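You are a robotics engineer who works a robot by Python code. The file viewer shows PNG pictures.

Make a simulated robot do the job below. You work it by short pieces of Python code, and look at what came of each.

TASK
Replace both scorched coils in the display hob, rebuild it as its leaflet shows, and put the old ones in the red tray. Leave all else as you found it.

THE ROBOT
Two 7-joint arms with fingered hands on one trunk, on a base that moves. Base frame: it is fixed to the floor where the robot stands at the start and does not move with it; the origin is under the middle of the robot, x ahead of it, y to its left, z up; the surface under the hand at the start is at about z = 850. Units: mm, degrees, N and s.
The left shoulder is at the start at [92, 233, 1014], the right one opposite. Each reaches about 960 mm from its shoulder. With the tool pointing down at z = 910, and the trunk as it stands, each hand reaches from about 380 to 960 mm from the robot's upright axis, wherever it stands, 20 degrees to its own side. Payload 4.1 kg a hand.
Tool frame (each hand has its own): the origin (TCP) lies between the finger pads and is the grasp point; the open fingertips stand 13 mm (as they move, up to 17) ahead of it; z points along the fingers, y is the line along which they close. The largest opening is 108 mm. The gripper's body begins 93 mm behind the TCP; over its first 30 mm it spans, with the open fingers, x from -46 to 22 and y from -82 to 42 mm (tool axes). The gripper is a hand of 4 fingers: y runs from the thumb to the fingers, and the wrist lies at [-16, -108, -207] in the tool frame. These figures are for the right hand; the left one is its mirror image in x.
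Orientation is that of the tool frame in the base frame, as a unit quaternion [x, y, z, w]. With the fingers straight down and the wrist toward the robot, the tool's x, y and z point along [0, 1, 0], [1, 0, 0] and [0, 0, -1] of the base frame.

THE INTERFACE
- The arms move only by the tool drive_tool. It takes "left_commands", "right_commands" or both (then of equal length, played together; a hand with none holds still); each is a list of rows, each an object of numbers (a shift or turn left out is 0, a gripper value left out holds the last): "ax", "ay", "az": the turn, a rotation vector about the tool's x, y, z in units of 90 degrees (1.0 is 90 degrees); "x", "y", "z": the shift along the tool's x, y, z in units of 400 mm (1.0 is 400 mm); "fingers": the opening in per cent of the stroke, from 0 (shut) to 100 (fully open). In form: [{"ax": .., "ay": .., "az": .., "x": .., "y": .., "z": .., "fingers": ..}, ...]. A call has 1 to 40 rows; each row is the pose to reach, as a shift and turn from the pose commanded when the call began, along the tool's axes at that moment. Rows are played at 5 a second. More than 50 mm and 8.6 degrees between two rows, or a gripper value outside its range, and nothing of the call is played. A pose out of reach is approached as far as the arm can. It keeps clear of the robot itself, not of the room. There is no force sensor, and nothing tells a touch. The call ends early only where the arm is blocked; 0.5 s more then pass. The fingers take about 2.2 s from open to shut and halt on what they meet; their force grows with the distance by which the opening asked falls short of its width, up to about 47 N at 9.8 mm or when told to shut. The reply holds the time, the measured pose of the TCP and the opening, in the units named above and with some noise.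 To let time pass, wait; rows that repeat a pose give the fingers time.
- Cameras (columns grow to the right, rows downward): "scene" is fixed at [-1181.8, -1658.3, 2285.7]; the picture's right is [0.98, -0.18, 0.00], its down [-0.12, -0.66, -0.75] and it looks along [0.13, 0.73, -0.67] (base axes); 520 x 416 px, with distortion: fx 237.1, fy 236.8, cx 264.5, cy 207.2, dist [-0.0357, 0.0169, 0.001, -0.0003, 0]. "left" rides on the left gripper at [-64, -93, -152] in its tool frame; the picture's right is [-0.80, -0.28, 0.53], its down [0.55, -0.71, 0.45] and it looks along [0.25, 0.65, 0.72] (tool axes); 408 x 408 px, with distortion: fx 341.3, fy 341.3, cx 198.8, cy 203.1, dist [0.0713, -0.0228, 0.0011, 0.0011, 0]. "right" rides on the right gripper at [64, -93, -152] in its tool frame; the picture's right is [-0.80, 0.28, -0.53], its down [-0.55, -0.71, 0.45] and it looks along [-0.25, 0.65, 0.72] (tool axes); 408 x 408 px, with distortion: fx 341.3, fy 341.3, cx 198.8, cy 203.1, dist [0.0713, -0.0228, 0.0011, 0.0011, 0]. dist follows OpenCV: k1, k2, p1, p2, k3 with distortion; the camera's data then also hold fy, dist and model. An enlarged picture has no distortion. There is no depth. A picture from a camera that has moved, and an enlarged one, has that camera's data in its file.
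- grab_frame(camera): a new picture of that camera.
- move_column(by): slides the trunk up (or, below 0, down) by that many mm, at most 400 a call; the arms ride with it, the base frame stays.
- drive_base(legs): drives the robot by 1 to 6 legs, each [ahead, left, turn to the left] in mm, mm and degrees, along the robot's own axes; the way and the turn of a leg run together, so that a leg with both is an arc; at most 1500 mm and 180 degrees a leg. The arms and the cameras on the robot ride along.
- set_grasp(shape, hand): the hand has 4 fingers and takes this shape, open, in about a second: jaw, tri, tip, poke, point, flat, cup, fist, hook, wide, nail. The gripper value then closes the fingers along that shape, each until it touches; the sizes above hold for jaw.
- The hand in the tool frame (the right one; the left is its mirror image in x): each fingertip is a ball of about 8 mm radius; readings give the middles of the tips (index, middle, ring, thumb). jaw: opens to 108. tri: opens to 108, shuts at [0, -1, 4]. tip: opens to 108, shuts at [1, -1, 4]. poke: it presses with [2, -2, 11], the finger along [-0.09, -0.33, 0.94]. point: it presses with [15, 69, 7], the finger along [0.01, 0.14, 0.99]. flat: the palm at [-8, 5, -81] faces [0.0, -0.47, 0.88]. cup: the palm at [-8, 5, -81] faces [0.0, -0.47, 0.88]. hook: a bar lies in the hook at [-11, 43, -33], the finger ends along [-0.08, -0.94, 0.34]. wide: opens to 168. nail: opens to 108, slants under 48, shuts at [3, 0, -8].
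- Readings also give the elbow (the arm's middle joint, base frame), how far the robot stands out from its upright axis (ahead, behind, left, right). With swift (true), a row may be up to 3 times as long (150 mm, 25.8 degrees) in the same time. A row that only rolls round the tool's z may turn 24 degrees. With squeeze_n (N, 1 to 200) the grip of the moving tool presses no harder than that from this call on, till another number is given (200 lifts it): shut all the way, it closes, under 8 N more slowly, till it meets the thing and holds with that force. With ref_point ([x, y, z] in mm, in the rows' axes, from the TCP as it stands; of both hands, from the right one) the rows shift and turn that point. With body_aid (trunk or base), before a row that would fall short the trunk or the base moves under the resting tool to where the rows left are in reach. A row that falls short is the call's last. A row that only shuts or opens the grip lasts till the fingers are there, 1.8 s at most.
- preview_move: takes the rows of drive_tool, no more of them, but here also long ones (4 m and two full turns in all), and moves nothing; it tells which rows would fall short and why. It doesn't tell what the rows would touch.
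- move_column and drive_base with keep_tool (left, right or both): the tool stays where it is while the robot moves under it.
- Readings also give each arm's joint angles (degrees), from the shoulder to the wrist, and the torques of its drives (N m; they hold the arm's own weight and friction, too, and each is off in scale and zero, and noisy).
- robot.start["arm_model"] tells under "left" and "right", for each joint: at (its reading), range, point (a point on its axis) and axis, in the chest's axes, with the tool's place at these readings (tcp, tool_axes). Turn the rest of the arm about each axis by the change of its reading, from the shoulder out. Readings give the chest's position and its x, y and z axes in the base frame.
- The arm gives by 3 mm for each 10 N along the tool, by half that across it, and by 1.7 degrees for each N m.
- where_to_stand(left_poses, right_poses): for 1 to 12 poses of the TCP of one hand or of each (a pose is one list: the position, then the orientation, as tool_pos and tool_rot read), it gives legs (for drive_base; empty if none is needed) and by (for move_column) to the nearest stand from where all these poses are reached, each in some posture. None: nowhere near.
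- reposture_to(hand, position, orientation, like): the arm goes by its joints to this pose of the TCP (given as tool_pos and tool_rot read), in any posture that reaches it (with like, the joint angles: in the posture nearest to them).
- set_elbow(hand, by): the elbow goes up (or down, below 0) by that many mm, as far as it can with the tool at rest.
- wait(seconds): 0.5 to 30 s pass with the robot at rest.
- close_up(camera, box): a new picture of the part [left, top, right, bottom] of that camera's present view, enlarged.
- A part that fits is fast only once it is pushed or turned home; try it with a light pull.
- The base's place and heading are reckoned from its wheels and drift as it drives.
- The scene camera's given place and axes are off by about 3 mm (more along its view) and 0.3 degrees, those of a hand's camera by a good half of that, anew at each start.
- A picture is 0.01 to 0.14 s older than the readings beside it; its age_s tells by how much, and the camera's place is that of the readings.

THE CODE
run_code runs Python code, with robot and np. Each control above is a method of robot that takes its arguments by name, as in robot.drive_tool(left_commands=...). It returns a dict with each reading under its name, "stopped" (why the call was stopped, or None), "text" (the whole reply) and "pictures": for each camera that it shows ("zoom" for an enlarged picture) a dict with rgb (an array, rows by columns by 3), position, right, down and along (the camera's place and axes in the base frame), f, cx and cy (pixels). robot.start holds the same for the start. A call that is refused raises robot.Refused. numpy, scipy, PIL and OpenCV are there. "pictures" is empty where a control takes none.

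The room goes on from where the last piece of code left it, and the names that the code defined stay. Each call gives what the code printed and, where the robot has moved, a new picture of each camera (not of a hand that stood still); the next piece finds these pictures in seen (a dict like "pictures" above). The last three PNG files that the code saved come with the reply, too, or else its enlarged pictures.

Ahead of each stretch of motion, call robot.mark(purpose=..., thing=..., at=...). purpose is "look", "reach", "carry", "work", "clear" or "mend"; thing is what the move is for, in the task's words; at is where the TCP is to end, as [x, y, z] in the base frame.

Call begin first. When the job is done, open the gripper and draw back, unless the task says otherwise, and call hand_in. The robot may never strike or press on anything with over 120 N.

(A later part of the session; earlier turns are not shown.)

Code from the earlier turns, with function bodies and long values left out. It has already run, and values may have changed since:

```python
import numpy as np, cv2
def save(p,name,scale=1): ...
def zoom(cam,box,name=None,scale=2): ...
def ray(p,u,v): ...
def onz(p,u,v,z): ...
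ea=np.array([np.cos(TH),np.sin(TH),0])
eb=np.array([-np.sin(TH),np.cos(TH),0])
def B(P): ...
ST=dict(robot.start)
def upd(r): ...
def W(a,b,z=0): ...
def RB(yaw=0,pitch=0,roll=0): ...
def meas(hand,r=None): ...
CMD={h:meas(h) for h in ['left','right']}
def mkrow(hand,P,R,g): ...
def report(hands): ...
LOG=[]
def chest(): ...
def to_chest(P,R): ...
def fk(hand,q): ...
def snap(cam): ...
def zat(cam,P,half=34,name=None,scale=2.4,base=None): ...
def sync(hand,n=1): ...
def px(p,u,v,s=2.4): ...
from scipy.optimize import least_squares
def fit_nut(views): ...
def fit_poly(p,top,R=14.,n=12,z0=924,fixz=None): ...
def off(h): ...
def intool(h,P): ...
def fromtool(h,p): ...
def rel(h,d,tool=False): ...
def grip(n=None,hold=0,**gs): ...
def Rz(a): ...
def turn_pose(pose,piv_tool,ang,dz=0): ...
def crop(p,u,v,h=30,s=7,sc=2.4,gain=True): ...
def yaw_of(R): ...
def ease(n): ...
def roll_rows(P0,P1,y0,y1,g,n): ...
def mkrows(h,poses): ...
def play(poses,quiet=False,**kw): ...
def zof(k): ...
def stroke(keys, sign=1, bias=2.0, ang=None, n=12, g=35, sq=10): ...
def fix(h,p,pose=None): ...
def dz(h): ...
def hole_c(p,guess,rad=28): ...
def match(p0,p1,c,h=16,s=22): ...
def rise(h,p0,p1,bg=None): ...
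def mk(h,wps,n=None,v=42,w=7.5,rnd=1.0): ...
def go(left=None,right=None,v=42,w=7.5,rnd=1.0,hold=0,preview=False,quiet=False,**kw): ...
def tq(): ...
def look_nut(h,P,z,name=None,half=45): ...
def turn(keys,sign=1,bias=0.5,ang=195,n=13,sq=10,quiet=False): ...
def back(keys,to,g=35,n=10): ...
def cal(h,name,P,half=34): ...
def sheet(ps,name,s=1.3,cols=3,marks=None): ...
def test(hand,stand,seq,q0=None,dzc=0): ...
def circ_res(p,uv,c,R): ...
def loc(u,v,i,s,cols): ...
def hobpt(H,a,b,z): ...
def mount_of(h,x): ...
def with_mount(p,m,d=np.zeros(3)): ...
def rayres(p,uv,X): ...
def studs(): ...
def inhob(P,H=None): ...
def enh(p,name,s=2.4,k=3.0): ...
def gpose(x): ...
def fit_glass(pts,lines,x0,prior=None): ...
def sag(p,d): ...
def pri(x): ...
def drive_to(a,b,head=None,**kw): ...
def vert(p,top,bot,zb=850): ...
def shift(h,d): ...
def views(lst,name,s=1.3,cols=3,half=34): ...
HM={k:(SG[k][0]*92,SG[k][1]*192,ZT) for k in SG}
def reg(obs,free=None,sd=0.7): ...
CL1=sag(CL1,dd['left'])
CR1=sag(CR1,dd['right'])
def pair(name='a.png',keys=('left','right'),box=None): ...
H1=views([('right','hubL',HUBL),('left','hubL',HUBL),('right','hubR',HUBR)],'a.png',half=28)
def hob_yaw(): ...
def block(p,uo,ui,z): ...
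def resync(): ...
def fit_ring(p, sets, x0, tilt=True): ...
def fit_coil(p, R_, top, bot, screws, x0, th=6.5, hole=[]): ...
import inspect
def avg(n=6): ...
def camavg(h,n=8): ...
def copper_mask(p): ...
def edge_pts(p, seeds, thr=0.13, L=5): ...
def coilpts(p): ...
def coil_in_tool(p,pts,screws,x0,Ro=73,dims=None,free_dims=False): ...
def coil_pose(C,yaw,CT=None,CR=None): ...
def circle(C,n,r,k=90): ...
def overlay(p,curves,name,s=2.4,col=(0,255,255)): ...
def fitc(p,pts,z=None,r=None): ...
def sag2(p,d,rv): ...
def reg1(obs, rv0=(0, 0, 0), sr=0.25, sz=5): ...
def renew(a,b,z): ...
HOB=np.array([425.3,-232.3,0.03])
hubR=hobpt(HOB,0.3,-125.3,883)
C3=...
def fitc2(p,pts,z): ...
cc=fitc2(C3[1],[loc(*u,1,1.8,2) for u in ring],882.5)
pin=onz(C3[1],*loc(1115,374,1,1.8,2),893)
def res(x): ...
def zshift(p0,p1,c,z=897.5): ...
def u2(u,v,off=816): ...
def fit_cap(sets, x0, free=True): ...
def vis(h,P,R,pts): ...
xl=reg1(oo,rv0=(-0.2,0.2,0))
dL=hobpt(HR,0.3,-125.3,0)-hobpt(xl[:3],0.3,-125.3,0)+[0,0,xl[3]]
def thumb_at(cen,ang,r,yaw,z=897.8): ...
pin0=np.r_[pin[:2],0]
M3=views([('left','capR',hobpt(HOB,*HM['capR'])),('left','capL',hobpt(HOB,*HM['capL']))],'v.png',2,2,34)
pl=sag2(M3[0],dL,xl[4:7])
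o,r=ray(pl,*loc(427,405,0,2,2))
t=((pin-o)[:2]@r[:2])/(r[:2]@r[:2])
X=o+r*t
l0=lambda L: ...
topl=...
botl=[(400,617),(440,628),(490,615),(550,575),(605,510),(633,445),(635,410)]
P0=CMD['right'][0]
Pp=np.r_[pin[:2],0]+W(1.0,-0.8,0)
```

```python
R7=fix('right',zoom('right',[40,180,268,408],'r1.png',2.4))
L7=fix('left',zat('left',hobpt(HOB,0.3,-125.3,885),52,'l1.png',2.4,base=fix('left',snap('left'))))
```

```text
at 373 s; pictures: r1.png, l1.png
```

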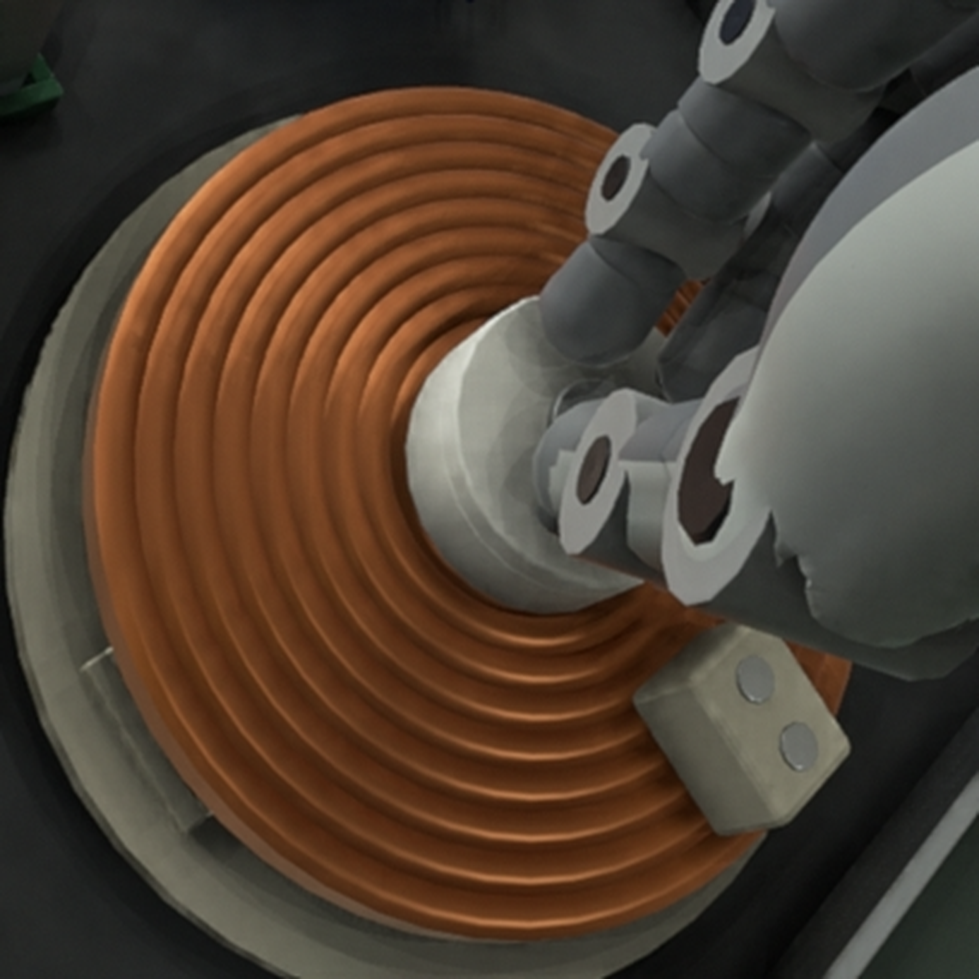

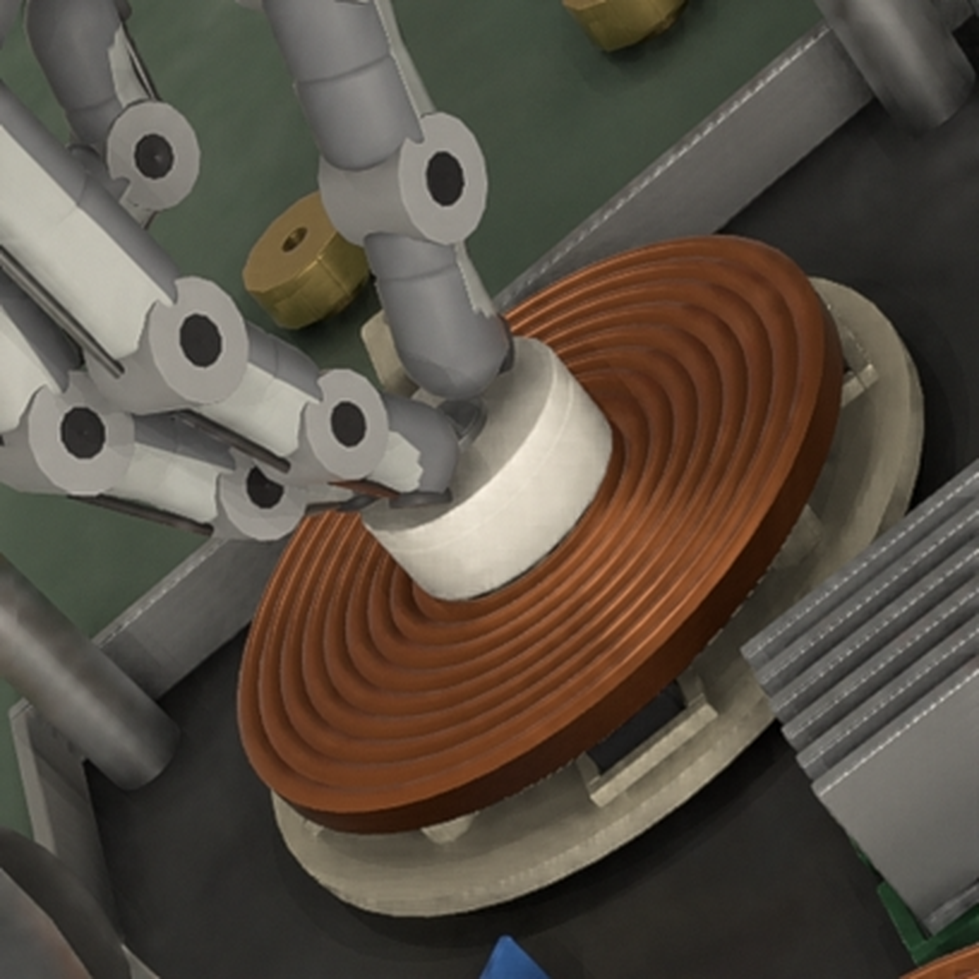

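```python
cR_far=[(310,113),(370,93),(440,87),(520,95),(590,120),(240,155),(180,215)]; cR_bot=[(84,480),(92,580),(130,690),(212,815),(320,897),(420,932),(530,941)]
cR_topl=[(95,470),(103,580),(140,685),(222,795),(330,880)]
kR_bot=[(406,450),(414,400),(412,500),(438,555),(480,592),(540,613),(580,607)]; kR_top=[(457,420),(462,370),(468,480),(500,530),(550,566)]
cL_far=[(520,308),(580,273),(650,246),(720,236),(770,247),(295,530),(260,600),(240,670)]
cL_bot=[(310,826),(360,833),(430,822),(520,786),(620,720),(700,645),(770,555),(820,460),(841,380)]
cL_topn=[(310,807),(370,811),(450,794),(540,750),(630,686),(710,605),(775,510),(815,420),(826,350)]
kL_bot=[(430,594),(455,600),(490,590),(540,558),(585,510),(609,462),(612,435)]; kL_top=[(385,532),(425,527),(470,500),(515,455),(545,405),(555,370)]
def res(x):
    pr=sag(R7,x[0:3]); pl_=sag(L7,x[3:6]); C0=np.r_[cc[:2],0]; K=C0+x[6:9]*[1,1,0]; out=[]
    for p,S in ((pr,((cR_far,881.5,C0,x[9]),(cR_topl,881.0,C0,x[9]),(cR_bot,877,C0,x[9]),(kR_bot,x[8],K,19.85),(kR_top,x[8]+x[10],K,19.75))),(pl_,((cL_far,882.3,C0,x[9]-1),(cL_topn,881.3,C0,x[9]),(cL_bot,877,C0,x[9]),(kL_bot,x[8],K,19.85),(kL_top,x[8]+x[10],K,19.75)))):
        for pts_,z,C_,r_ in S: out+=[np.linalg.norm((onz(*px(p,*u),z)-C_)[:2])-r_ for u in pts_]
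    return np.r_[out,(x[9]-58.5)*2,(x[2]-5.5)/1.5,x[3:6]/3]
s=least_squares(res,[0,0,6,0,0,0,0,0,884,58.5,14]); print(B(s.x[:3]),B(s.x[3:6]),'cap',B(s.x[6:9]),s.x[9:]); print(s.fun.round(1))
```

```text
[0.2 1.3 6. ] [ 1.2 -2.6  2.3] cap [ -1.   -0.8 884.2] [58.7  14.98]
[ 0.   0.1 -0.1 -0.1 -0.5 -0.1 -0.1 -0.2  0.2  0.2 -0.6 -0.9  0.1  0.3  0.2  0.4  0.3 -0.1 -0.  -0.   0.1  0.2  0.4  0.2  0.3  0.  -0.3 -0.1 -0.1 -0.3 -0.7 -1.3 -0.8 -0.4  0.3  0.7  1.   0.9  0.9
 -0.5 -0.8 -0.2  0.2  1.1  1.2  0.7  0.6  0.3  0.9  0.  -0.7 -0.7 -0.6 -0.6 -0.6 -0.2  0.3 -0.1  0.  -0.2 -0.2  0.   0.1  0.1 -0.2  0.4  0.3 -0.1 -0.3  0.2  0.4  0.4  0.2 -1.   0.8]
at 373 s; pictures: none, as the robot has not moved
```

```python
kn=renew(788,-648,894)
robot.mark(purpose='reach',thing='knob of the glass',at=[float(v) for v in kn-[0,0,2.5]])
P0=CMD['right'][0]
wr=[(P0+[0,0,40],None,None,18),(W(480,-400,965),RB(29),20),(kn+[0,0,62]-25*ea+18*eb,RB(27),50),(kn+[0,0,40],RB(27),50,18)]
if go(right=wr,preview=True):
    go(right=wr)
    G5=views([('right','knob',kn)],'v.png',2.4,1,50)
    G5f=fix('right',snap('right')); save(G5f,'r.png',2.4)
    M5=views([('left','capR',hobpt(HOB,*HM['capR'])),('left','capL',hobpt(HOB,*HM['capL']))],'v2.png',2,2,34)
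```

```text
17 rows; every row is in reach
right B [ 805.9 -632.4  934.5] meas-cmd [-1.37 -0.69  0.5 ] rot [-0.09  0.07  0.29] w 50.3 q [76, 37, -79, 33, 109, -44, -24]
at 377 s; pictures: scene, right, v.png, r.png, v2.png
```

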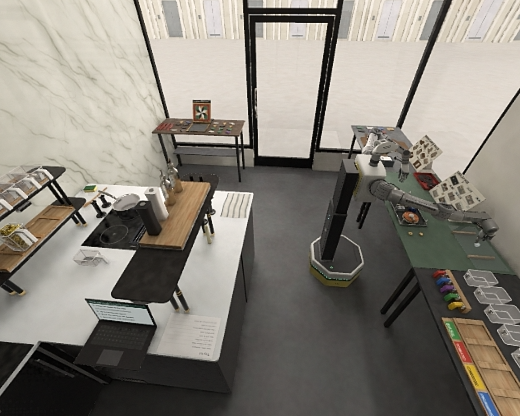

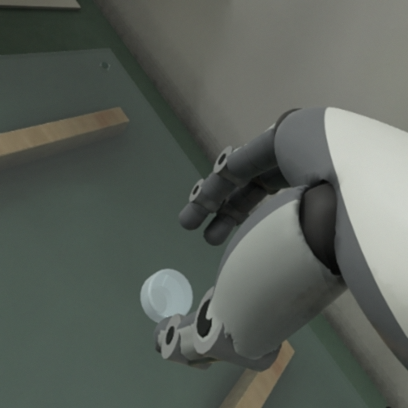

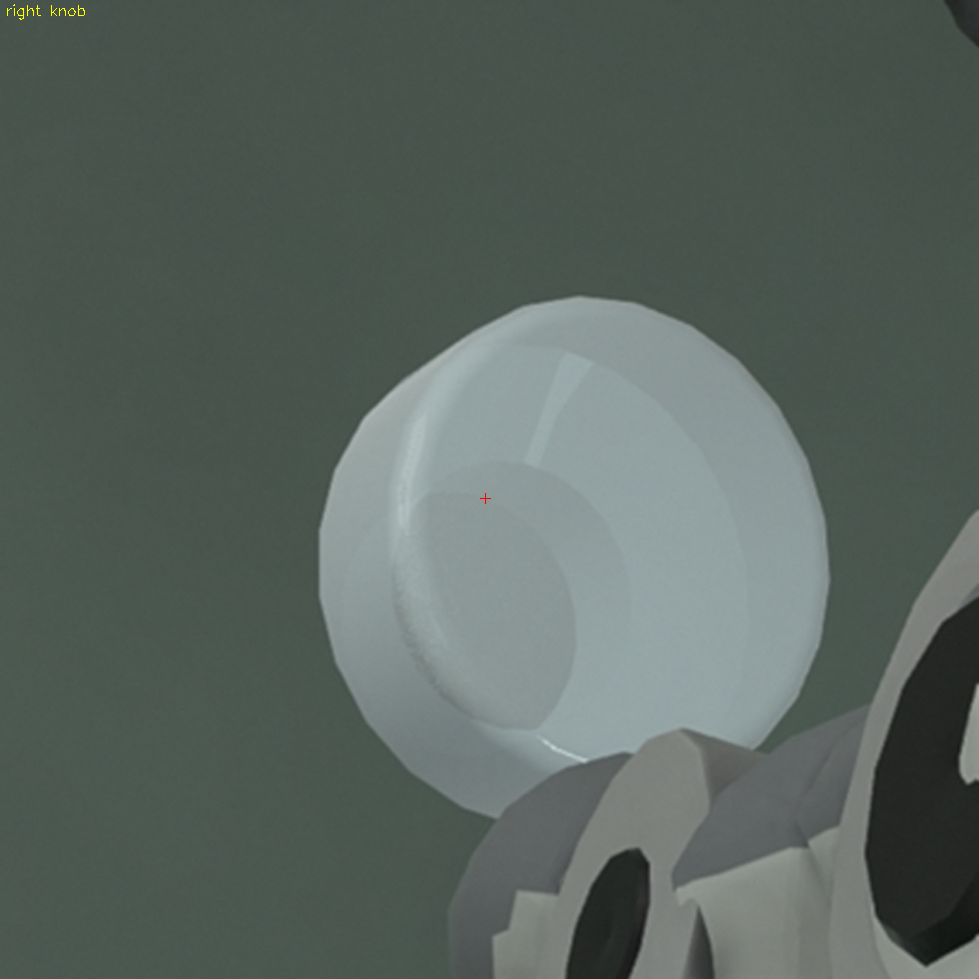

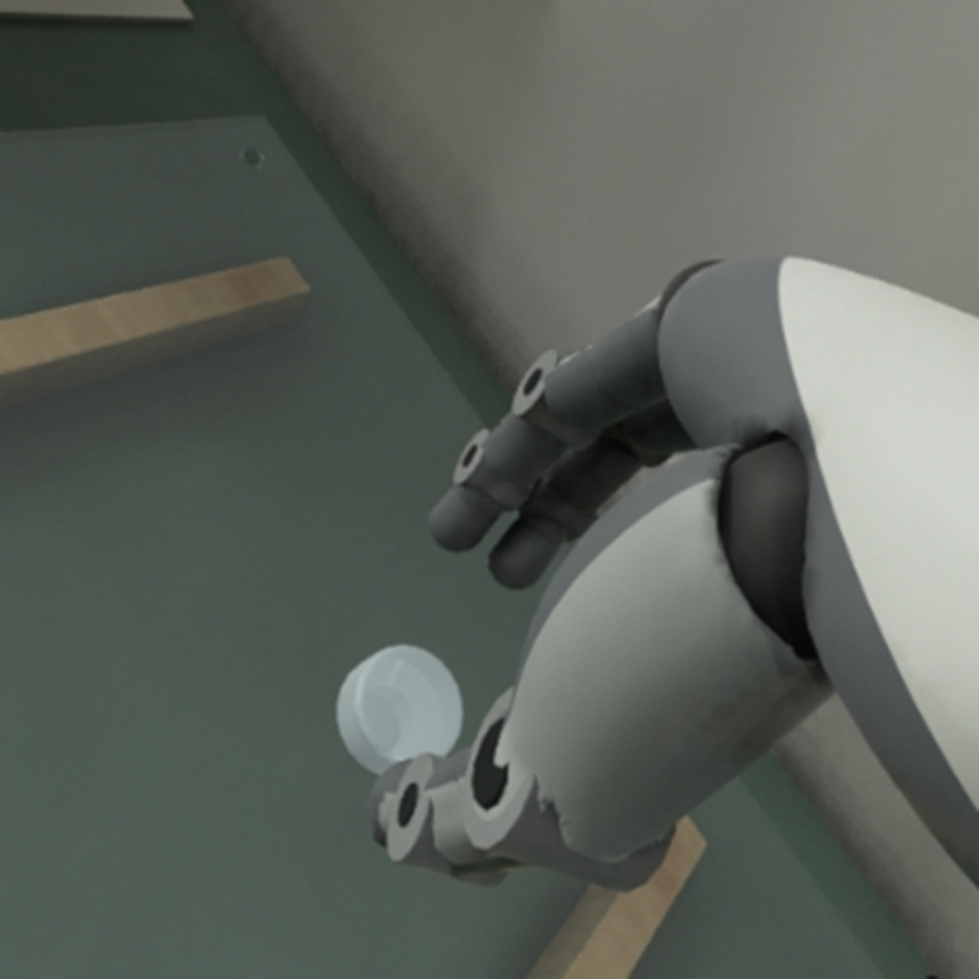

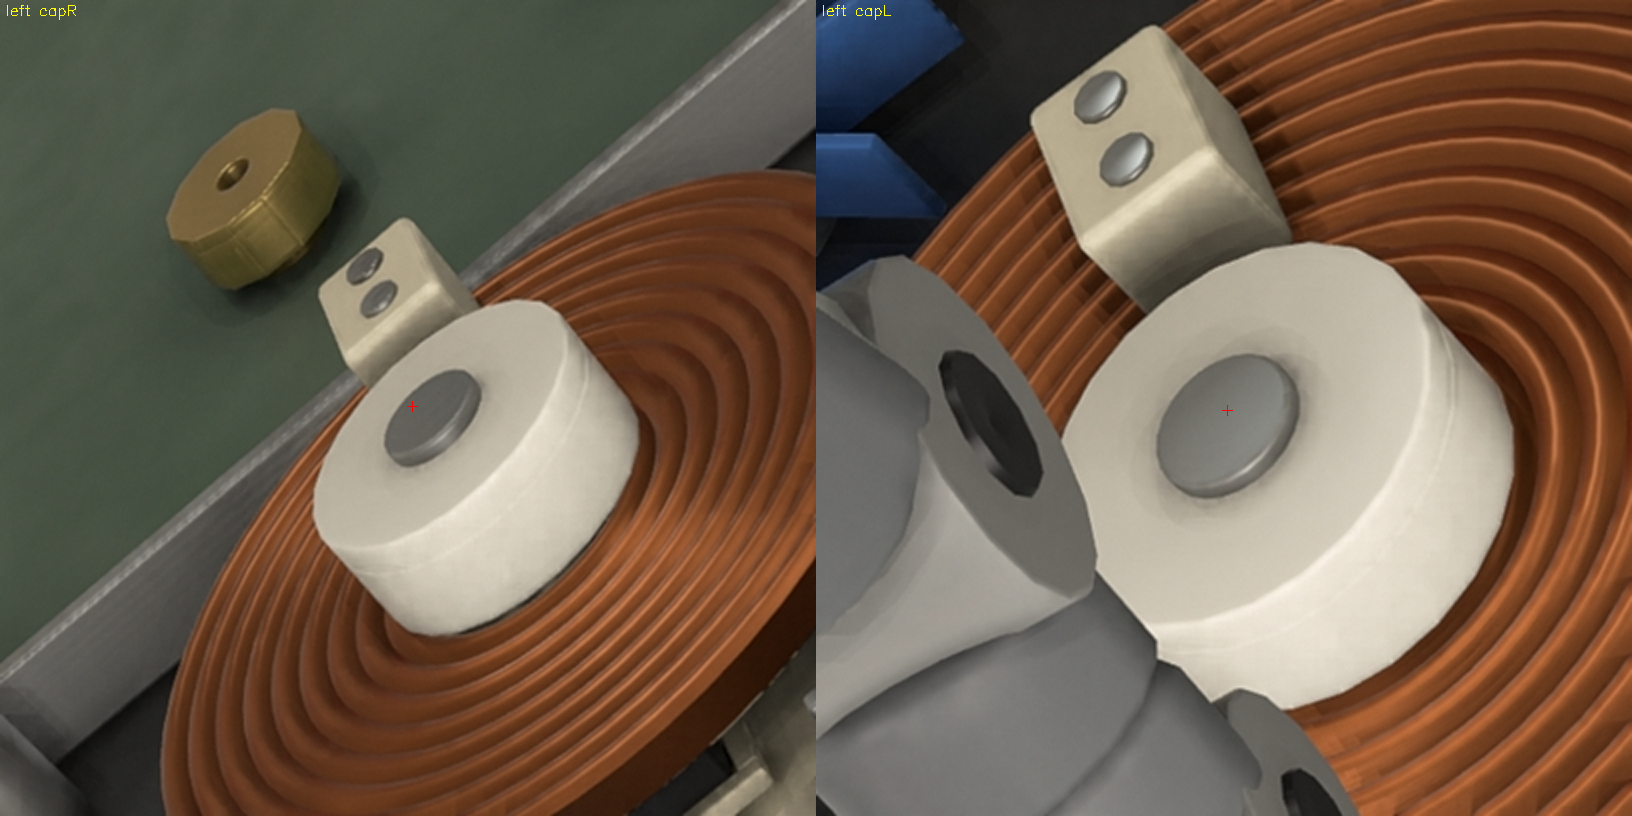

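```python
def walk(o,name,depth=0):
    if isinstance(o,dict) and 'rgb' in o:
        yield name,o
    elif depth<2 and isinstance(o,dict):
        for k,v in list(o.items()): yield from walk(v,'%s[%r]'%(name,k),depth+1)
    elif depth<2 and isinstance(o,(list,tuple)) and len(o)<30:
        for k,v in enumerate(o): yield from walk(v,'%s[%d]'%(name,k),depth+1)
for k,v in list(globals().items()):
    if k.startswith('_') or k in('robot',): continue
    for nm,p in walk(v,k):
        if 'pose' in p and -460<B(p['pose'][0])[1]<100 and B(p['pose'][0])[0]<560: print(nm,p['hand'],p.get('name'),B(p['pose'][0]),round(yaw_of(p['pose'][1])),round(p['f']),end=' | ')
```

```text
504.8 -434.7  954.1] 135 1401 | P1['left'] left None [435.   55.  865.3] -15 1163 | P2['left'] left None [435.   55.  860.3] -15 1163 | PK['FL'] left None [434.4  55.5 863.4] -15 1163 | PK['NL'] left None [349.4  55.5 863.4] -30 1163 | pl_ left None [327.8 -47.4 944.9] -150 1554 | pr_ right None [ 320.3 -431.5  945.7] -30 1552 | PN[0]['left'] left None [327.6 -47.6 923.9] 23 1163 | PN[0]['right'] right None [ 320.1 -431.2  924.3] 172 1163 | PN[1]['left'] left None [327.6 -47.6 925.6] 23 1163 | PN[1]['right'] right None [ 320.1 -431.2  926.5] 172 1163 | PN[2]['left'] left None [327.6 -47.6 927.2] 23 1163 | PN[2]['right'] right None [ 320.1 -431.2  928.1] 172 1163 | PN[3]['left'] left None [327.6 -47.6 930.2] 23 1163 | PN[3]['right'] right None [ 320.1 -431.2  931.1] 172 1163 | PU2['left'] left None [327.6 -47.6 958.2] 23 1163 | PU2['right'] right None [ 320.1 -431.2  959.1] 172 1163 | CAL[0] left FL [327.6 -47.6 958.2] 23 2061 | CAL[1] left NL [327.6 -47.6 958.2] 23 2059 | CAL[2] left capL [327.6 -47.6 958.2] 23 2074 | CAL[3] right NR [ 320.1 -431.2  959.1] 172 2056 | CAL[4] left FL [349.4  55.5 863.4] -30 2076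 | CAL[5] left NL [349.4  55.5 863.4] -30 2086 | CAL[8] right FL [ 416.  -241.3  990. ] 15 2091 | CAL[9] right FR [ 416.  -241.3  990. ] 15 2102 | CAL[10] left NL [370.  55. 985.] -50 2069 | CAL[11] left capL [370.  55. 985.] -50 2064 | CAL[12] right capL [ 416.  -241.3  990. ] 15 2066 | pk['left'] left None [349.4  55.5 863.4] -30 1163 | K1l left None [370.  55. 985.] -50 349 | K2['left'] left None [ 427.  -125.1  902.4] -30 1163 | K2['right'] right None [ 425.  -358.5  902. ] 43 1164 | OBS[0][0] left FL [327.6 -47.6 958.2] 23 2061 | OBS[1][0] left NL [327.6 -47.6 958.2] 23 2059 | OBS[2][0] left capL [327.6 -47.6 958.2] 23 2074 | OBS[3][0] right NR [ 320.1 -431.2  959.1] 172 2056 | OBS[4][0] left FL [349.4  55.5 863.4] -30 2076 | OBS[5][0] left NL [349.4  55.5 863.4] -30 2086 | OBS[8][0] right FL [ 416.  -241.3  990. ] 15 2091 | OBS[9][0] right FR [ 416.  -241.3  990. ] 15 2102 | OBS[10][0] left NL [370.  55. 985.] -50 2069 | OBS[11][0] left capL [370.  55. 985.] -50 2064 | OBS[12][0] right capL [ 416.  -241.3  990. ] 15 2066 | M1[0] left capR [420.  45. 990.] -90 1170 | M1[1] right capR [ 428.4 -321.6  897.8] 22 1168 | G0 right None [ 415.1 -241.   924. ] 15 1163 | G0f right None [ 415.1 -241.   924. ] 15 349 | G0l left None [370.  55. 985.] -50 2069 | G1 right None [ 415.1 -241.   954. ] 15 1163 | G1f right None [ 415.1 -241.   954. ] 15 349 | G1l left None [370.  55. 985.] -50 1004 | g1 right None [ 415.1 -241.   954. ] 15 1016 | g2 right None [ 415.1 -241.   954. ] 15 1211 | g3 left None [370.  55. 985.] -50 549 | lines[0][0] right None [ 415.1 -241.   954. ] 15 1016 | lines[1][0] right None [ 415.1 -241.   954. ] 15 1016 | lines[2][0] left None [370.  55. 985.] -50 1004 | lines[3][0] left None [370.  55. 985.] -50 1004 | lines[4][0] left None [370.  55. 985.] -50 549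 | lines[5][0] left None [370.  55. 985.] -50 549 | lines[6][0] left None [370.  55. 985.] -50 549 | pts2[0][0] left None [370.  55. 985.] -50 1004 | pts2[1][0] left None [370.  55. 985.] -50 1004 | pts2[2][0] right None [ 415.1 -241.   954. ] 15 1016 | pts2[3][0] right None [ 415.1 -241.   954. ] 15 1163 | lines2[0][0] right None [ 415.1 -241.   954. ] 15 1016 | lines2[1][0] right None [ 415.1 -241.   954. ] 15 1016 | lines2[2][0] left None [370.  55. 985.] -50 1004 | lines2[3][0] left None [370.  55. 985.] -50 1004 | lines2[4][0] left None [370.  55. 985.] -50 549 | lines2[5][0] left None [370.  55. 985.] -50 549 | lines2[6][0] left None [370.  55. 985.] -50 549 | CL1 left None [ 416.3 -140.2  943.1] -45 674 | CR1 right None [ 413.4 -364.1  944.2] 55 671 | R2 right None [ 425.  -358.5  896.5] 43 1422 | R2b[0] left blkL [ 416.3 -140.2  943.1] -45 2496 | R2b[1] right blkL [ 413.4 -364.1  944.2] 55 2511 | R2b[2] left newS [ 416.3 -140.2  943.1] -45 2504 | O2['left'] left None [ 416.1 -179.8  895. ] -91 1163 | O2['right'] right None [ 411.8 -407.9  895.5] 89 1163 | C3[0] left pinL [ 425.2 -127.4  948. ] -30 1558 | C3[1] right pinR [ 425.7 -357.6  948. ] 43 1556 | C3[2] left cap [ 425.2 -127.4  948. ] -30 1551 | C3[3] right cap [ 425.7 -357.6  948. ] 43 1551 | C4[0] right capL [ 425.  -358.5  902. ] 43 1775 | C4[1] left capR [ 427.  -125.1  902.4] -30 1786 | H1[0] right hubL [ 412.1 -366.3  936.3] 43 2540 | H1[1] left hubL [ 416.7 -135.4  936.3] -30 2500 | H1[2] right hubR [ 412.1 -366.3  936.3] 43 2496 | C5[0] left capR [420.  45. 990.] -90 2064 | C5[1] left capL [420.  45. 990.] -90 2049 | C5[2] left NL [420.  45. 990.] -90 2061 | C5[3] left FR [420.  45. 990.] -90 2074 | O1[0] left blkL [ 416.6 -179.6  926.8] -91 2056 | O1[1] right blkR [ 411.9 -409.8  926.8] 89 2054 | O1[2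] left hubR [ 416.6 -179.6  926.8] -91 2054 | O1[3] right hubL [ 411.9 -409.8  926.8] 89 2061 | O1[4] right hubR [ 411.9 -409.8  926.8] 89 2049 | O1[5] left blkR [ 416.6 -179.6  926.8] -91 2059 | O3['left'] left None [ 416.1 -179.8  901. ] -91 1163 | O3['right'] right None [ 411.8 -407.9  901.5] 89 1163 | O4[0] left blkL [ 416.1 -179.8  920.6] -91 1272 | O4[1] right blkR [ 411.8 -407.9  920.1] 89 1271 | O5['left'] left None [ 411.3 -180.3  896. ] -98 1163 | O5['right'] right None [ 412.  -408.   896.2] 89 1163 | O6['left'] left None [ 411.5 -179.   903. ] -98 1163 | O6['right'] right None [ 412.  -409.3  903.2] 89 1163 | O7['left'] left None [ 411.6 -178.3  916. ] -98 1163 | O7['right'] right None [ 411.9 -411.1  917.2] 89 1163 | O8['left'] left None [ 411.6 -178.3  975. ] -98 1163 | O8['right'] right None [ 411.9 -411.1  975. ] 89 1163 | T0['right'] right None [481.1  45.9 975.8] 89 349 | N2[1] right blk [ 480. -115. 1000.] 88 1551 | V[0] left NR [ 419.8 -183.   975. ] -91 2069 | V[1] left pinR [ 419.8 -183.   975. ] -91 2049 | N5 left None [ 419.8 -183.   975. ] -91 501 | obs[0][0] left NR [ 419.8 -183.   975. ] -91 2069 | obs[1][0] left pinR [ 419.8 -183.   975. ] -91 2049 | N6 left None [ 425.9 -171.1  910.4] -89 501 | N6h left pinL [ 425.9 -171.1  910.4] -89 1410 | oL[0][0] left NR [ 419.8 -183.   975. ] -91 2069 | oL[1][0] left pinR [ 419.8 -183.   975. ] -91 2049 | oL[2][0] left FR [ 425.9 -171.1  910.4] -89 2074 | oL[3][0] left pinR [ 425.9 -171.1  910.4] -89 2059 | oL[4][0] left pinL [ 425.9 -171.1  910.4] -89 1410 | N7h left None [ 426.7 -172.7  899.9] -89 1410 | N8h left None [ 426.7 -172.7  896.6] -89 1410 | N9 left None [ 426.7 -172.7  896.6] -89 501 | R3 right None [ 424.7 -359.7  896.5] 31 604 | S5 left None [ 426.7 -402.7  909.6] -89 501 | S5h left None [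 426.7 -402.7  909.6] -89 1410 | S6h left None [ 426.8 -400.7  895.3] -89 1410 | K3['left'] left None [ 427.  -125.1  896.9] -30 1163 | K3['right'] right None [ 425.  -358.5  896.5] 43 1164 | R1 right None [ 425.  -358.5  896.5] 43 604 | La left None [ 427.  -125.1  896.9] -30 1396 | Lb left None [ 427.  -125.1  892.9] -30 1396 | R4 right None [ 424.7 -359.7  901. ] 31 604 | Lc left None [ 427.  -125.1  898.7] -30 1396 | Ld left None [ 427.  -125.1  900.7] -30 1396 | K4['left'] left None [ 427.  -125.1  900.7] -30 1163 | K4['right'] right None [ 424.7 -359.7  901. ] 31 1164 | K5['left'] left None [ 427.  -125.1  897.7] -30 1163 | K5['right'] right None [ 424.7 -359.7  902.5] 31 1164 | R5 right None [ 424.7 -359.7  902.5] 31 604 | oo[0][0] left capL [420.  45. 990.] -90 2049 | oo[1][0] left NL [420.  45. 990.] -90 2061 | oo[2][0] left FR [420.  45. 990.] -90 2074 | F[0] right fan [ 424.7 -359.7  902.5] 31 1271 | F[1] left fan [420.  45. 990.] -90 1274 | M2[0] left capR [420.  45. 990.] -90 1170 | M2[1] right capR [ 437.3 -325.1  897.8] 22 1168 | M3[0] left capR [420.  45. 990.] -90 2064 | M3[1] left capL [420.  45. 990.] -90 2049 | R6 right None [ 432.2 -321.9  899. ] 22 1016 | M4[0] left capR [420.  45. 990.] -90 1595 | M4[1] right capR [ 427.4 -359.2  904.5] 30 1585 | R7 right None [ 427.4 -359.2  904.5] 30 617 | L7 left None [420.  45. 990.] -90 1349 | M5[0] left capR [420.  45. 990.] -90 2064 | M5[1] left capL [420.  45. 990.] -90 2049 |
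at 377 s; pictures: none, as the robot has not moved
```

```python
save(CR1,'cr1.png',2.4); save(CL1,'cl1.png',2.4); sheet([H1[2],C3[1],H1[1],C3[0]],'v.png',1.8,2)
```

```text
at 377 s; pictures: cr1.png, cl1.png, v.png
```

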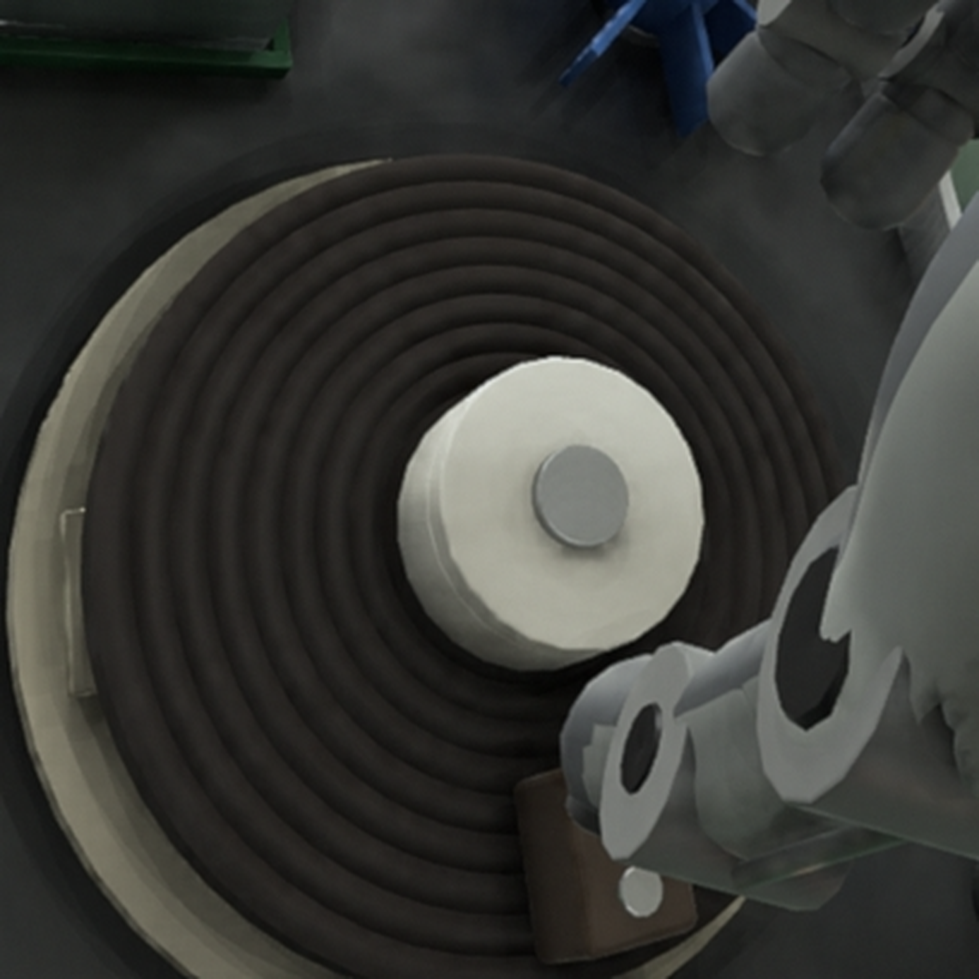

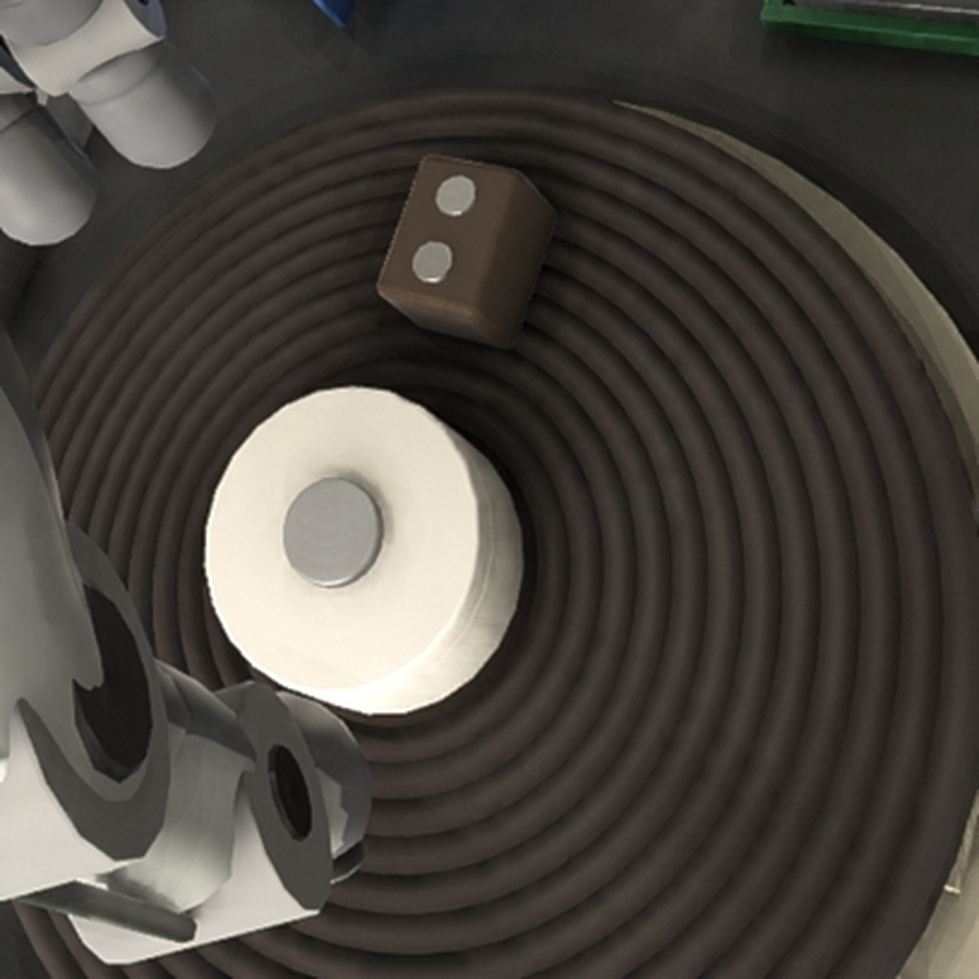

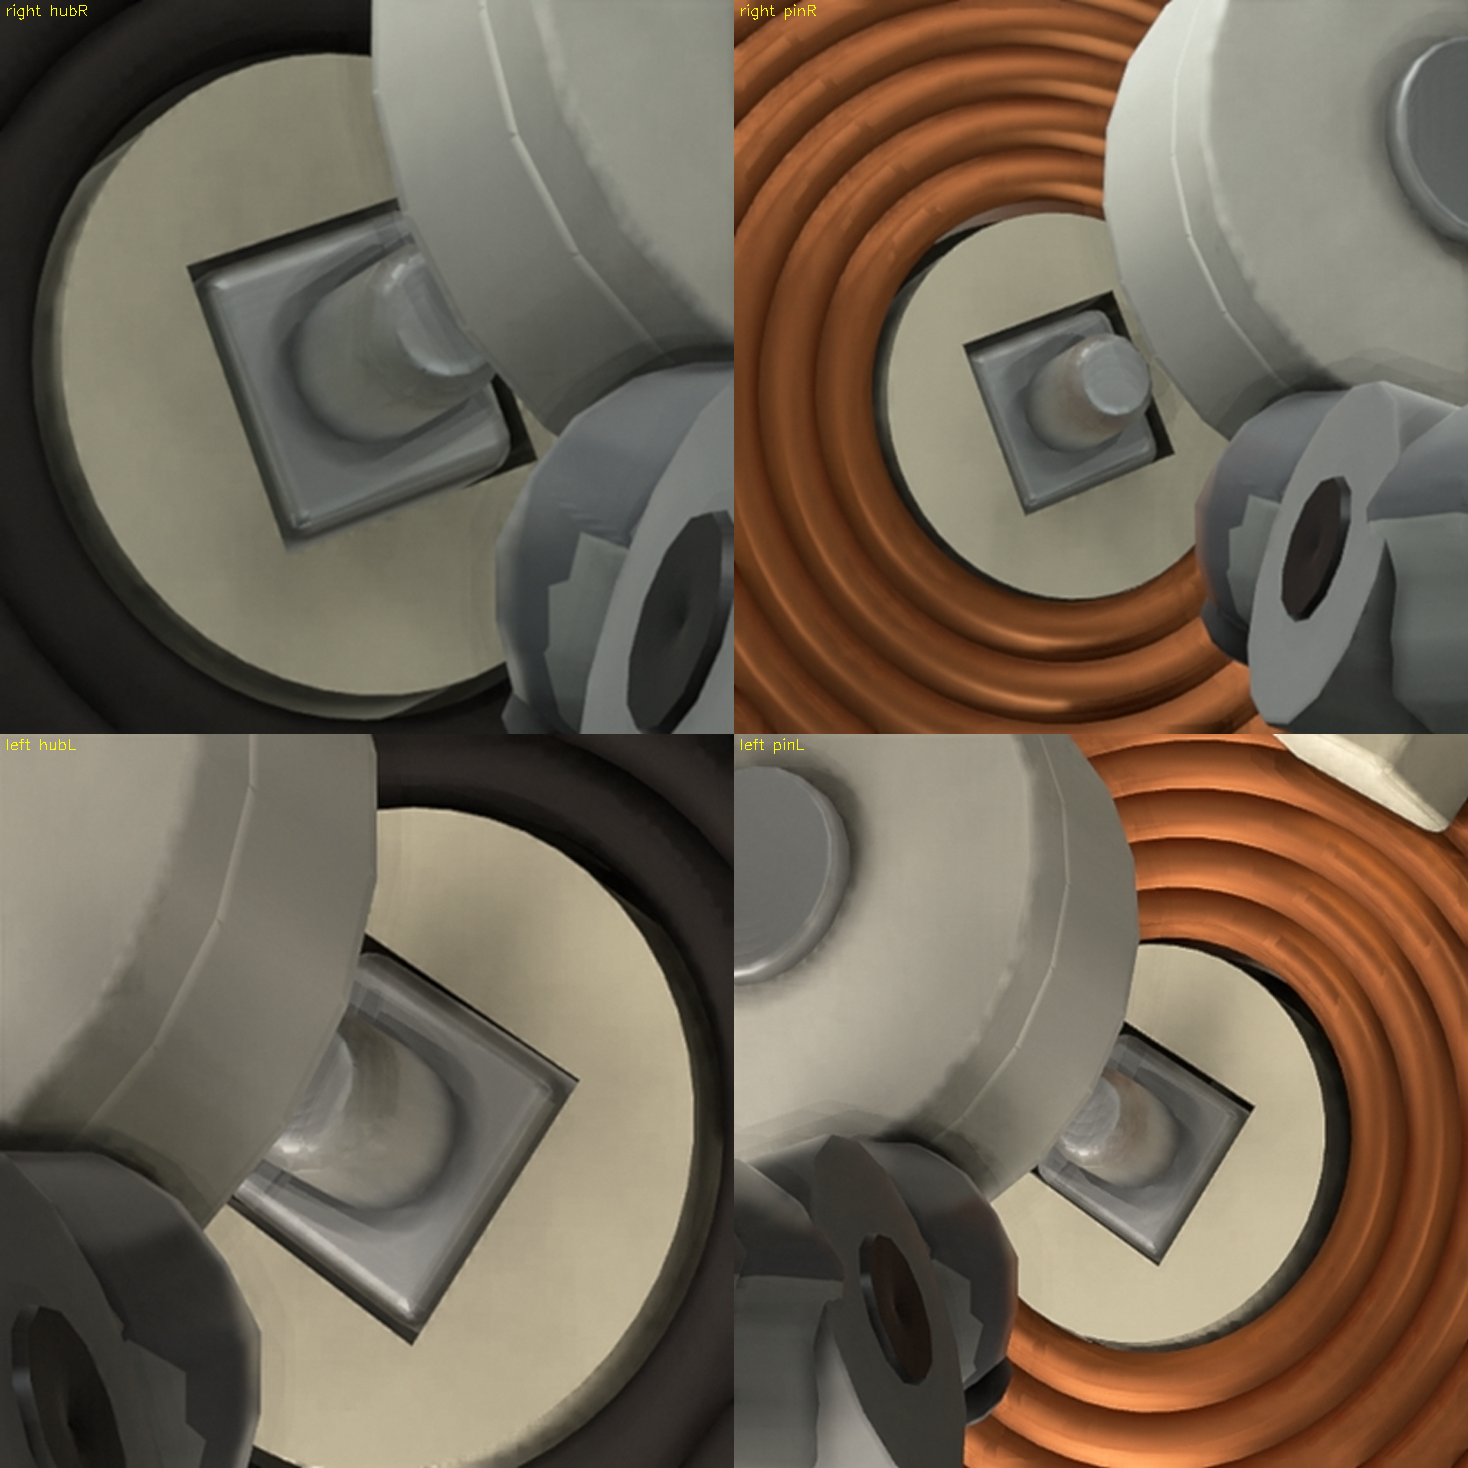

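```python
ktop=[(525,306),(580,296),(640,303),(700,330),(775,405),(820,500),(829,580),(820,650),(795,705)]
kbot=[(319,560),(335,470),(365,415),(333,660),(365,720),(410,772),(465,807)]
def res(x): return [np.linalg.norm((onz(*px(G5[0],*u),z)[:2]-x[:2]))-x[2] for L_,z in ((ktop,893.2),(kbot,882.8)) for u in L_]
s=least_squares(res,[kn[0],kn[1],16]); K0=np.r_[s.x[:2],894]; print(B(K0),s.x[2],s.fun.round(1))
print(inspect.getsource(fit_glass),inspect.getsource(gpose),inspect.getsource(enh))
hFL=onz(*px(G5f,251,157),874); d=hFL-K0; print(B(hFL),np.linalg.norm(d[:2]),np.degrees(np.arctan2(d@eb,d@ea))-np.degrees(np.arctan2(192,92)))
hNL=W(721,-444,874); d=hNL-K0; print(np.linalg.norm(d[:2]),np.degrees(np.arctan2(d@eb,d@ea))-np.degrees(np.arctan2(192,-92)))
```

```text
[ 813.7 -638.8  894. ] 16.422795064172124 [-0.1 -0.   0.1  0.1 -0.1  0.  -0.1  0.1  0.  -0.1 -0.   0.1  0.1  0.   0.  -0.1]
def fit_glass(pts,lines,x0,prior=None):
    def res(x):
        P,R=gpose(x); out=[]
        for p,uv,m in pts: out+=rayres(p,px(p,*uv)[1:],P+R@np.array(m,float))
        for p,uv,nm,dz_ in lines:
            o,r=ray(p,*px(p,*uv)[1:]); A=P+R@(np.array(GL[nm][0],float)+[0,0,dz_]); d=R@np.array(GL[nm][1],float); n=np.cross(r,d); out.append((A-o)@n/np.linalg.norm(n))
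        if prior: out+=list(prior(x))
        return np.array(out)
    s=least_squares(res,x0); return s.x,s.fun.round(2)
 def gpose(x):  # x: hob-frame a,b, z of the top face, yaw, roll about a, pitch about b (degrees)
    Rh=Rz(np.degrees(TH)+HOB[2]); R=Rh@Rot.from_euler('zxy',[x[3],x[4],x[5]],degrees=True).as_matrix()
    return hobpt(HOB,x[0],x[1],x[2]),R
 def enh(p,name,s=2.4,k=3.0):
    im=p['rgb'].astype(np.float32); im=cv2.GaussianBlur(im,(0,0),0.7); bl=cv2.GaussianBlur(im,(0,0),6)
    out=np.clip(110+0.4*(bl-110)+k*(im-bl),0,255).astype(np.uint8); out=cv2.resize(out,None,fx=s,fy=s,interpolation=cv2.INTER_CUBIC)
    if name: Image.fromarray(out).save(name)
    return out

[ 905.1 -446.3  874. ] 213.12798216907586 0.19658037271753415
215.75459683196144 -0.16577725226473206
at 377 s; pictures: none, as the robot has not moved
```

```python
Rk=RB(27); Pk=np.r_[K0[:2],891.0]-Rk@np.array([-0.8,0.3,0])
go(right=[(Pk+[0,0,20],Rk,46,18),(Pk,Rk,46,9)])
BK={'right':[148,215,268,335]}
G6=pair('a.png',('right',),BK)['right']
grip(n=35,hold=3,right=0)
G7=pair('b.png',('right',),BK)['right']; G7f=fix('right',snap('right'))
G7h=fix('right',zat('right',hFL,45,'c.png',2.4,base=G7f))
```

```text
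right B [ 809.5 -633.6  923.9] meas-cmd [-2.3  5.4 32.9] rot [-0.09  0.07  0.29] w 50.1 q [72, 32, -57, 26, 91, -50, -28]
right B [ 809.5 -633.6  924. ] meas-cmd [-2.3  5.4 33. ] rot [-0.09  0.07  0.29] w 0.5 q [72, 32, -57, 26, 91, -50, -28]
  tips [[10.1, 7.5, 6.4], [-11.4, -11.6, -6.6], [-27.5, -6.2, -69.5], [3.0, 3.5, -0.8]]
at 381 s; pictures: scene, right, a.png, b.png, c.png
```

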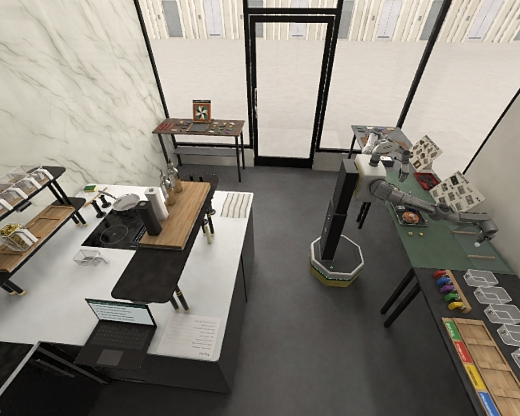

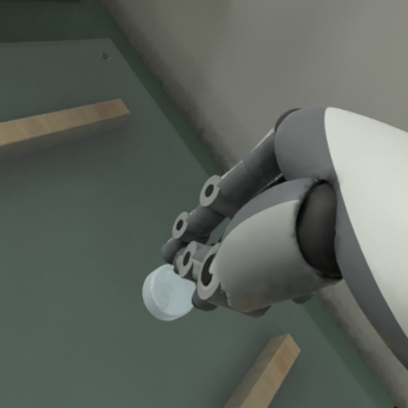

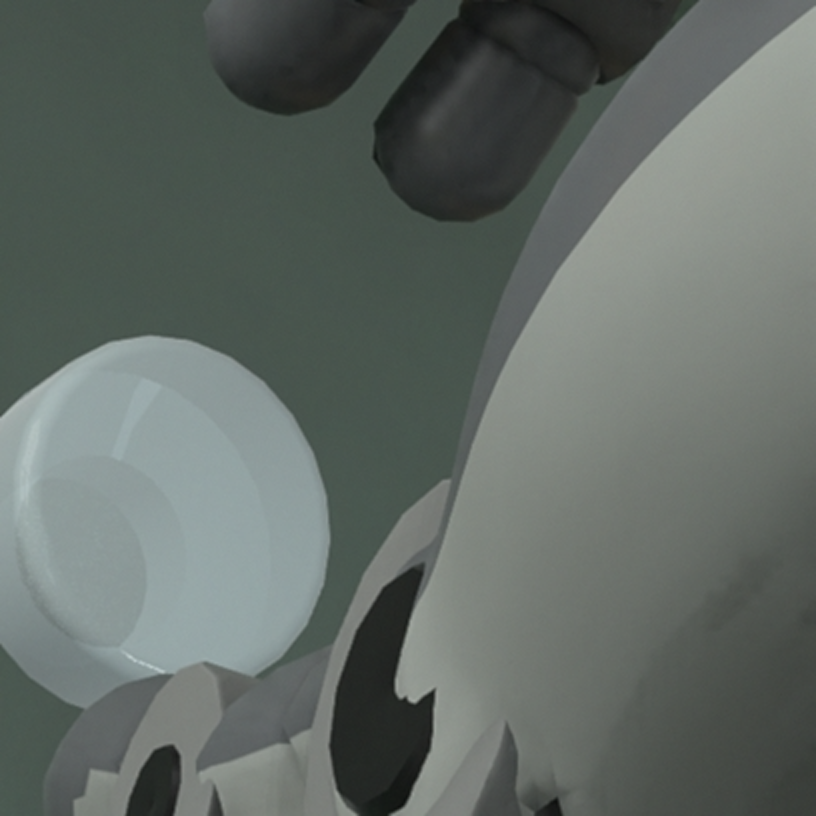

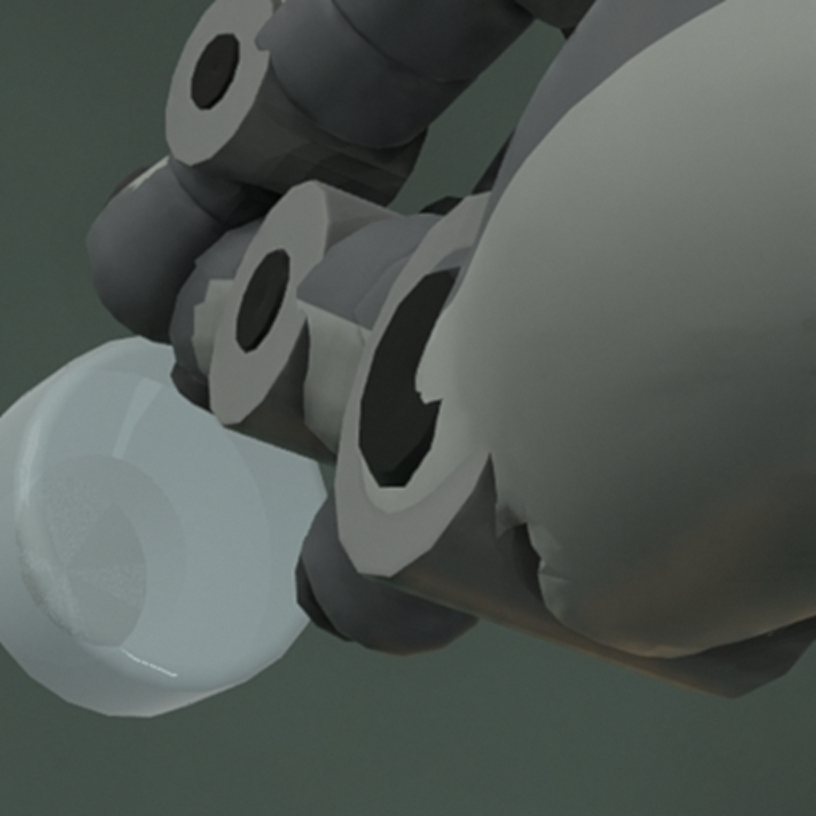

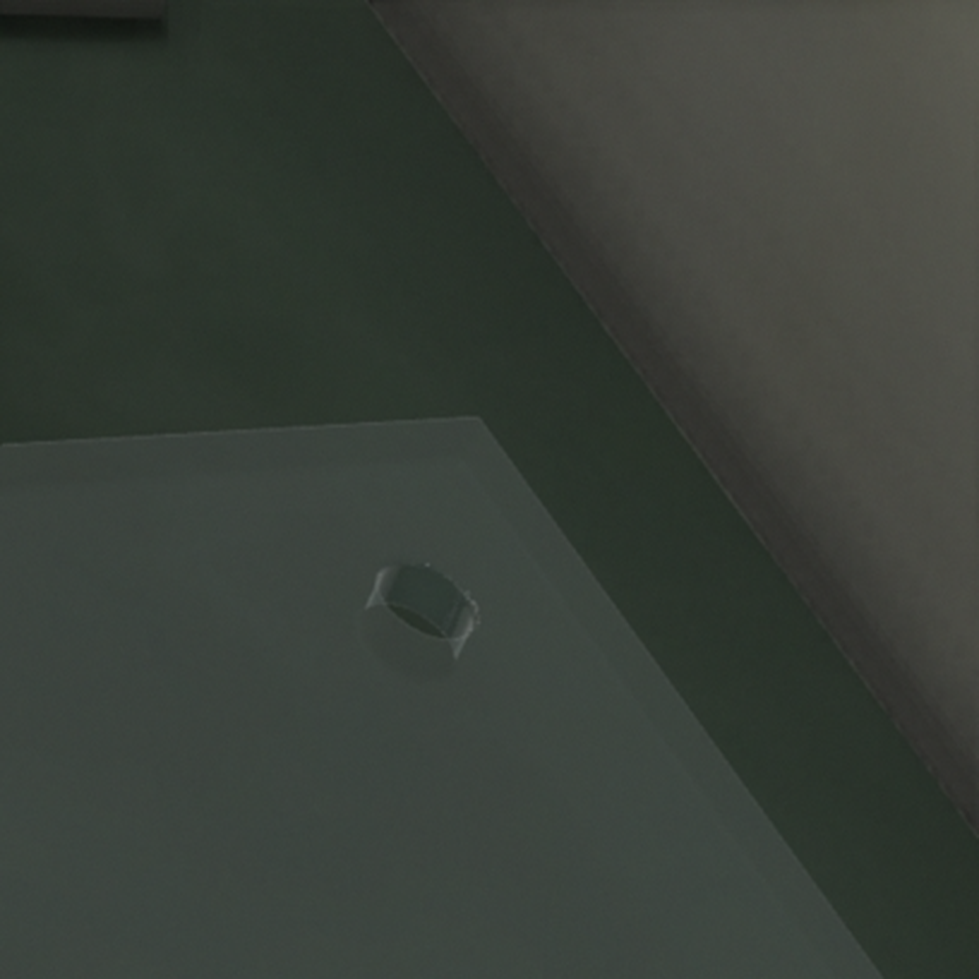

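```python
print(LOG[-1]['text'][:600])
Pm=(np.array(LOG[-1]['right_tool_pos'])+meas('right')[0])/2
CMD['right']=(Pm-np.array([-1.4,0.0,0.5]),Rk)
G7=fix('right',G7); G7f=fix('right',G7f); G7h=fix('right',G7h); G6=fix('right',G6)
kt=[(100,345),(150,335),(200,347),(255,382),(300,432),(323,485),(330,540),(322,595),(295,642)]
K1_=fitc2(G6,[u2(*u,0) for u in kt],893.2)
print('FL hole',B(onz(*px(G7h,428,600),874)))
for yw in (18,15,12,9,6):
    R_=RB(yw); P_=np.r_[K1_[:2],891.0]
    print(yw,go(right=[(P_+[0,0,25],R_,46),(P_,R_,46,9)],preview=True))
```

```text
t: 378.0
left_tool_pos: [417.7, -61.2, 988.4]
left_tool_rot: [0.992, -0.126, -0.002, 0.002]
left_grip_width: 38.4
left_shape: tri
left_fingertips: [[-8.9, 26.3, 3.6], [9.1, 27.1, 4.4], [26.5, -7.2, -59.9], [1.7, -26.6, 3.5]]
left_joint angles: [63.8, 90.4, -72.8, 116.8, 127.7, -54.2, -65.5]
left_joint torques: [12.04, 6.33, 8.57, -0.61, 0.06, 0.54, 0.02]
left_elbow: [209.3, 244.2, 1318.3]
right_tool_pos: [627.9, -813.9, 923.9]
right_tool_rot: [0.625, 0.78, -0.001, 0.0]
right_grip_width: 50.1
right_shape: tri
right_fingertips: [[10.6, 32.6, 4.6], [-9.7, 33.2, 4.0], [-27.3, -7.2, -60.3], [-2.7, 
[ 814.  -638.9  893.2] 16.38 0.32
FL hole [ 906.4 -447.3  874. ]
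9 rows; every row is in reach
18 True
9 rows; every row is in reach
15 True
9 rows; every row is in reach
12 True
9 rows; every row is in reach
9 True
9 rows; every row is in reach
6 True
at 381 s; pictures: scene
```

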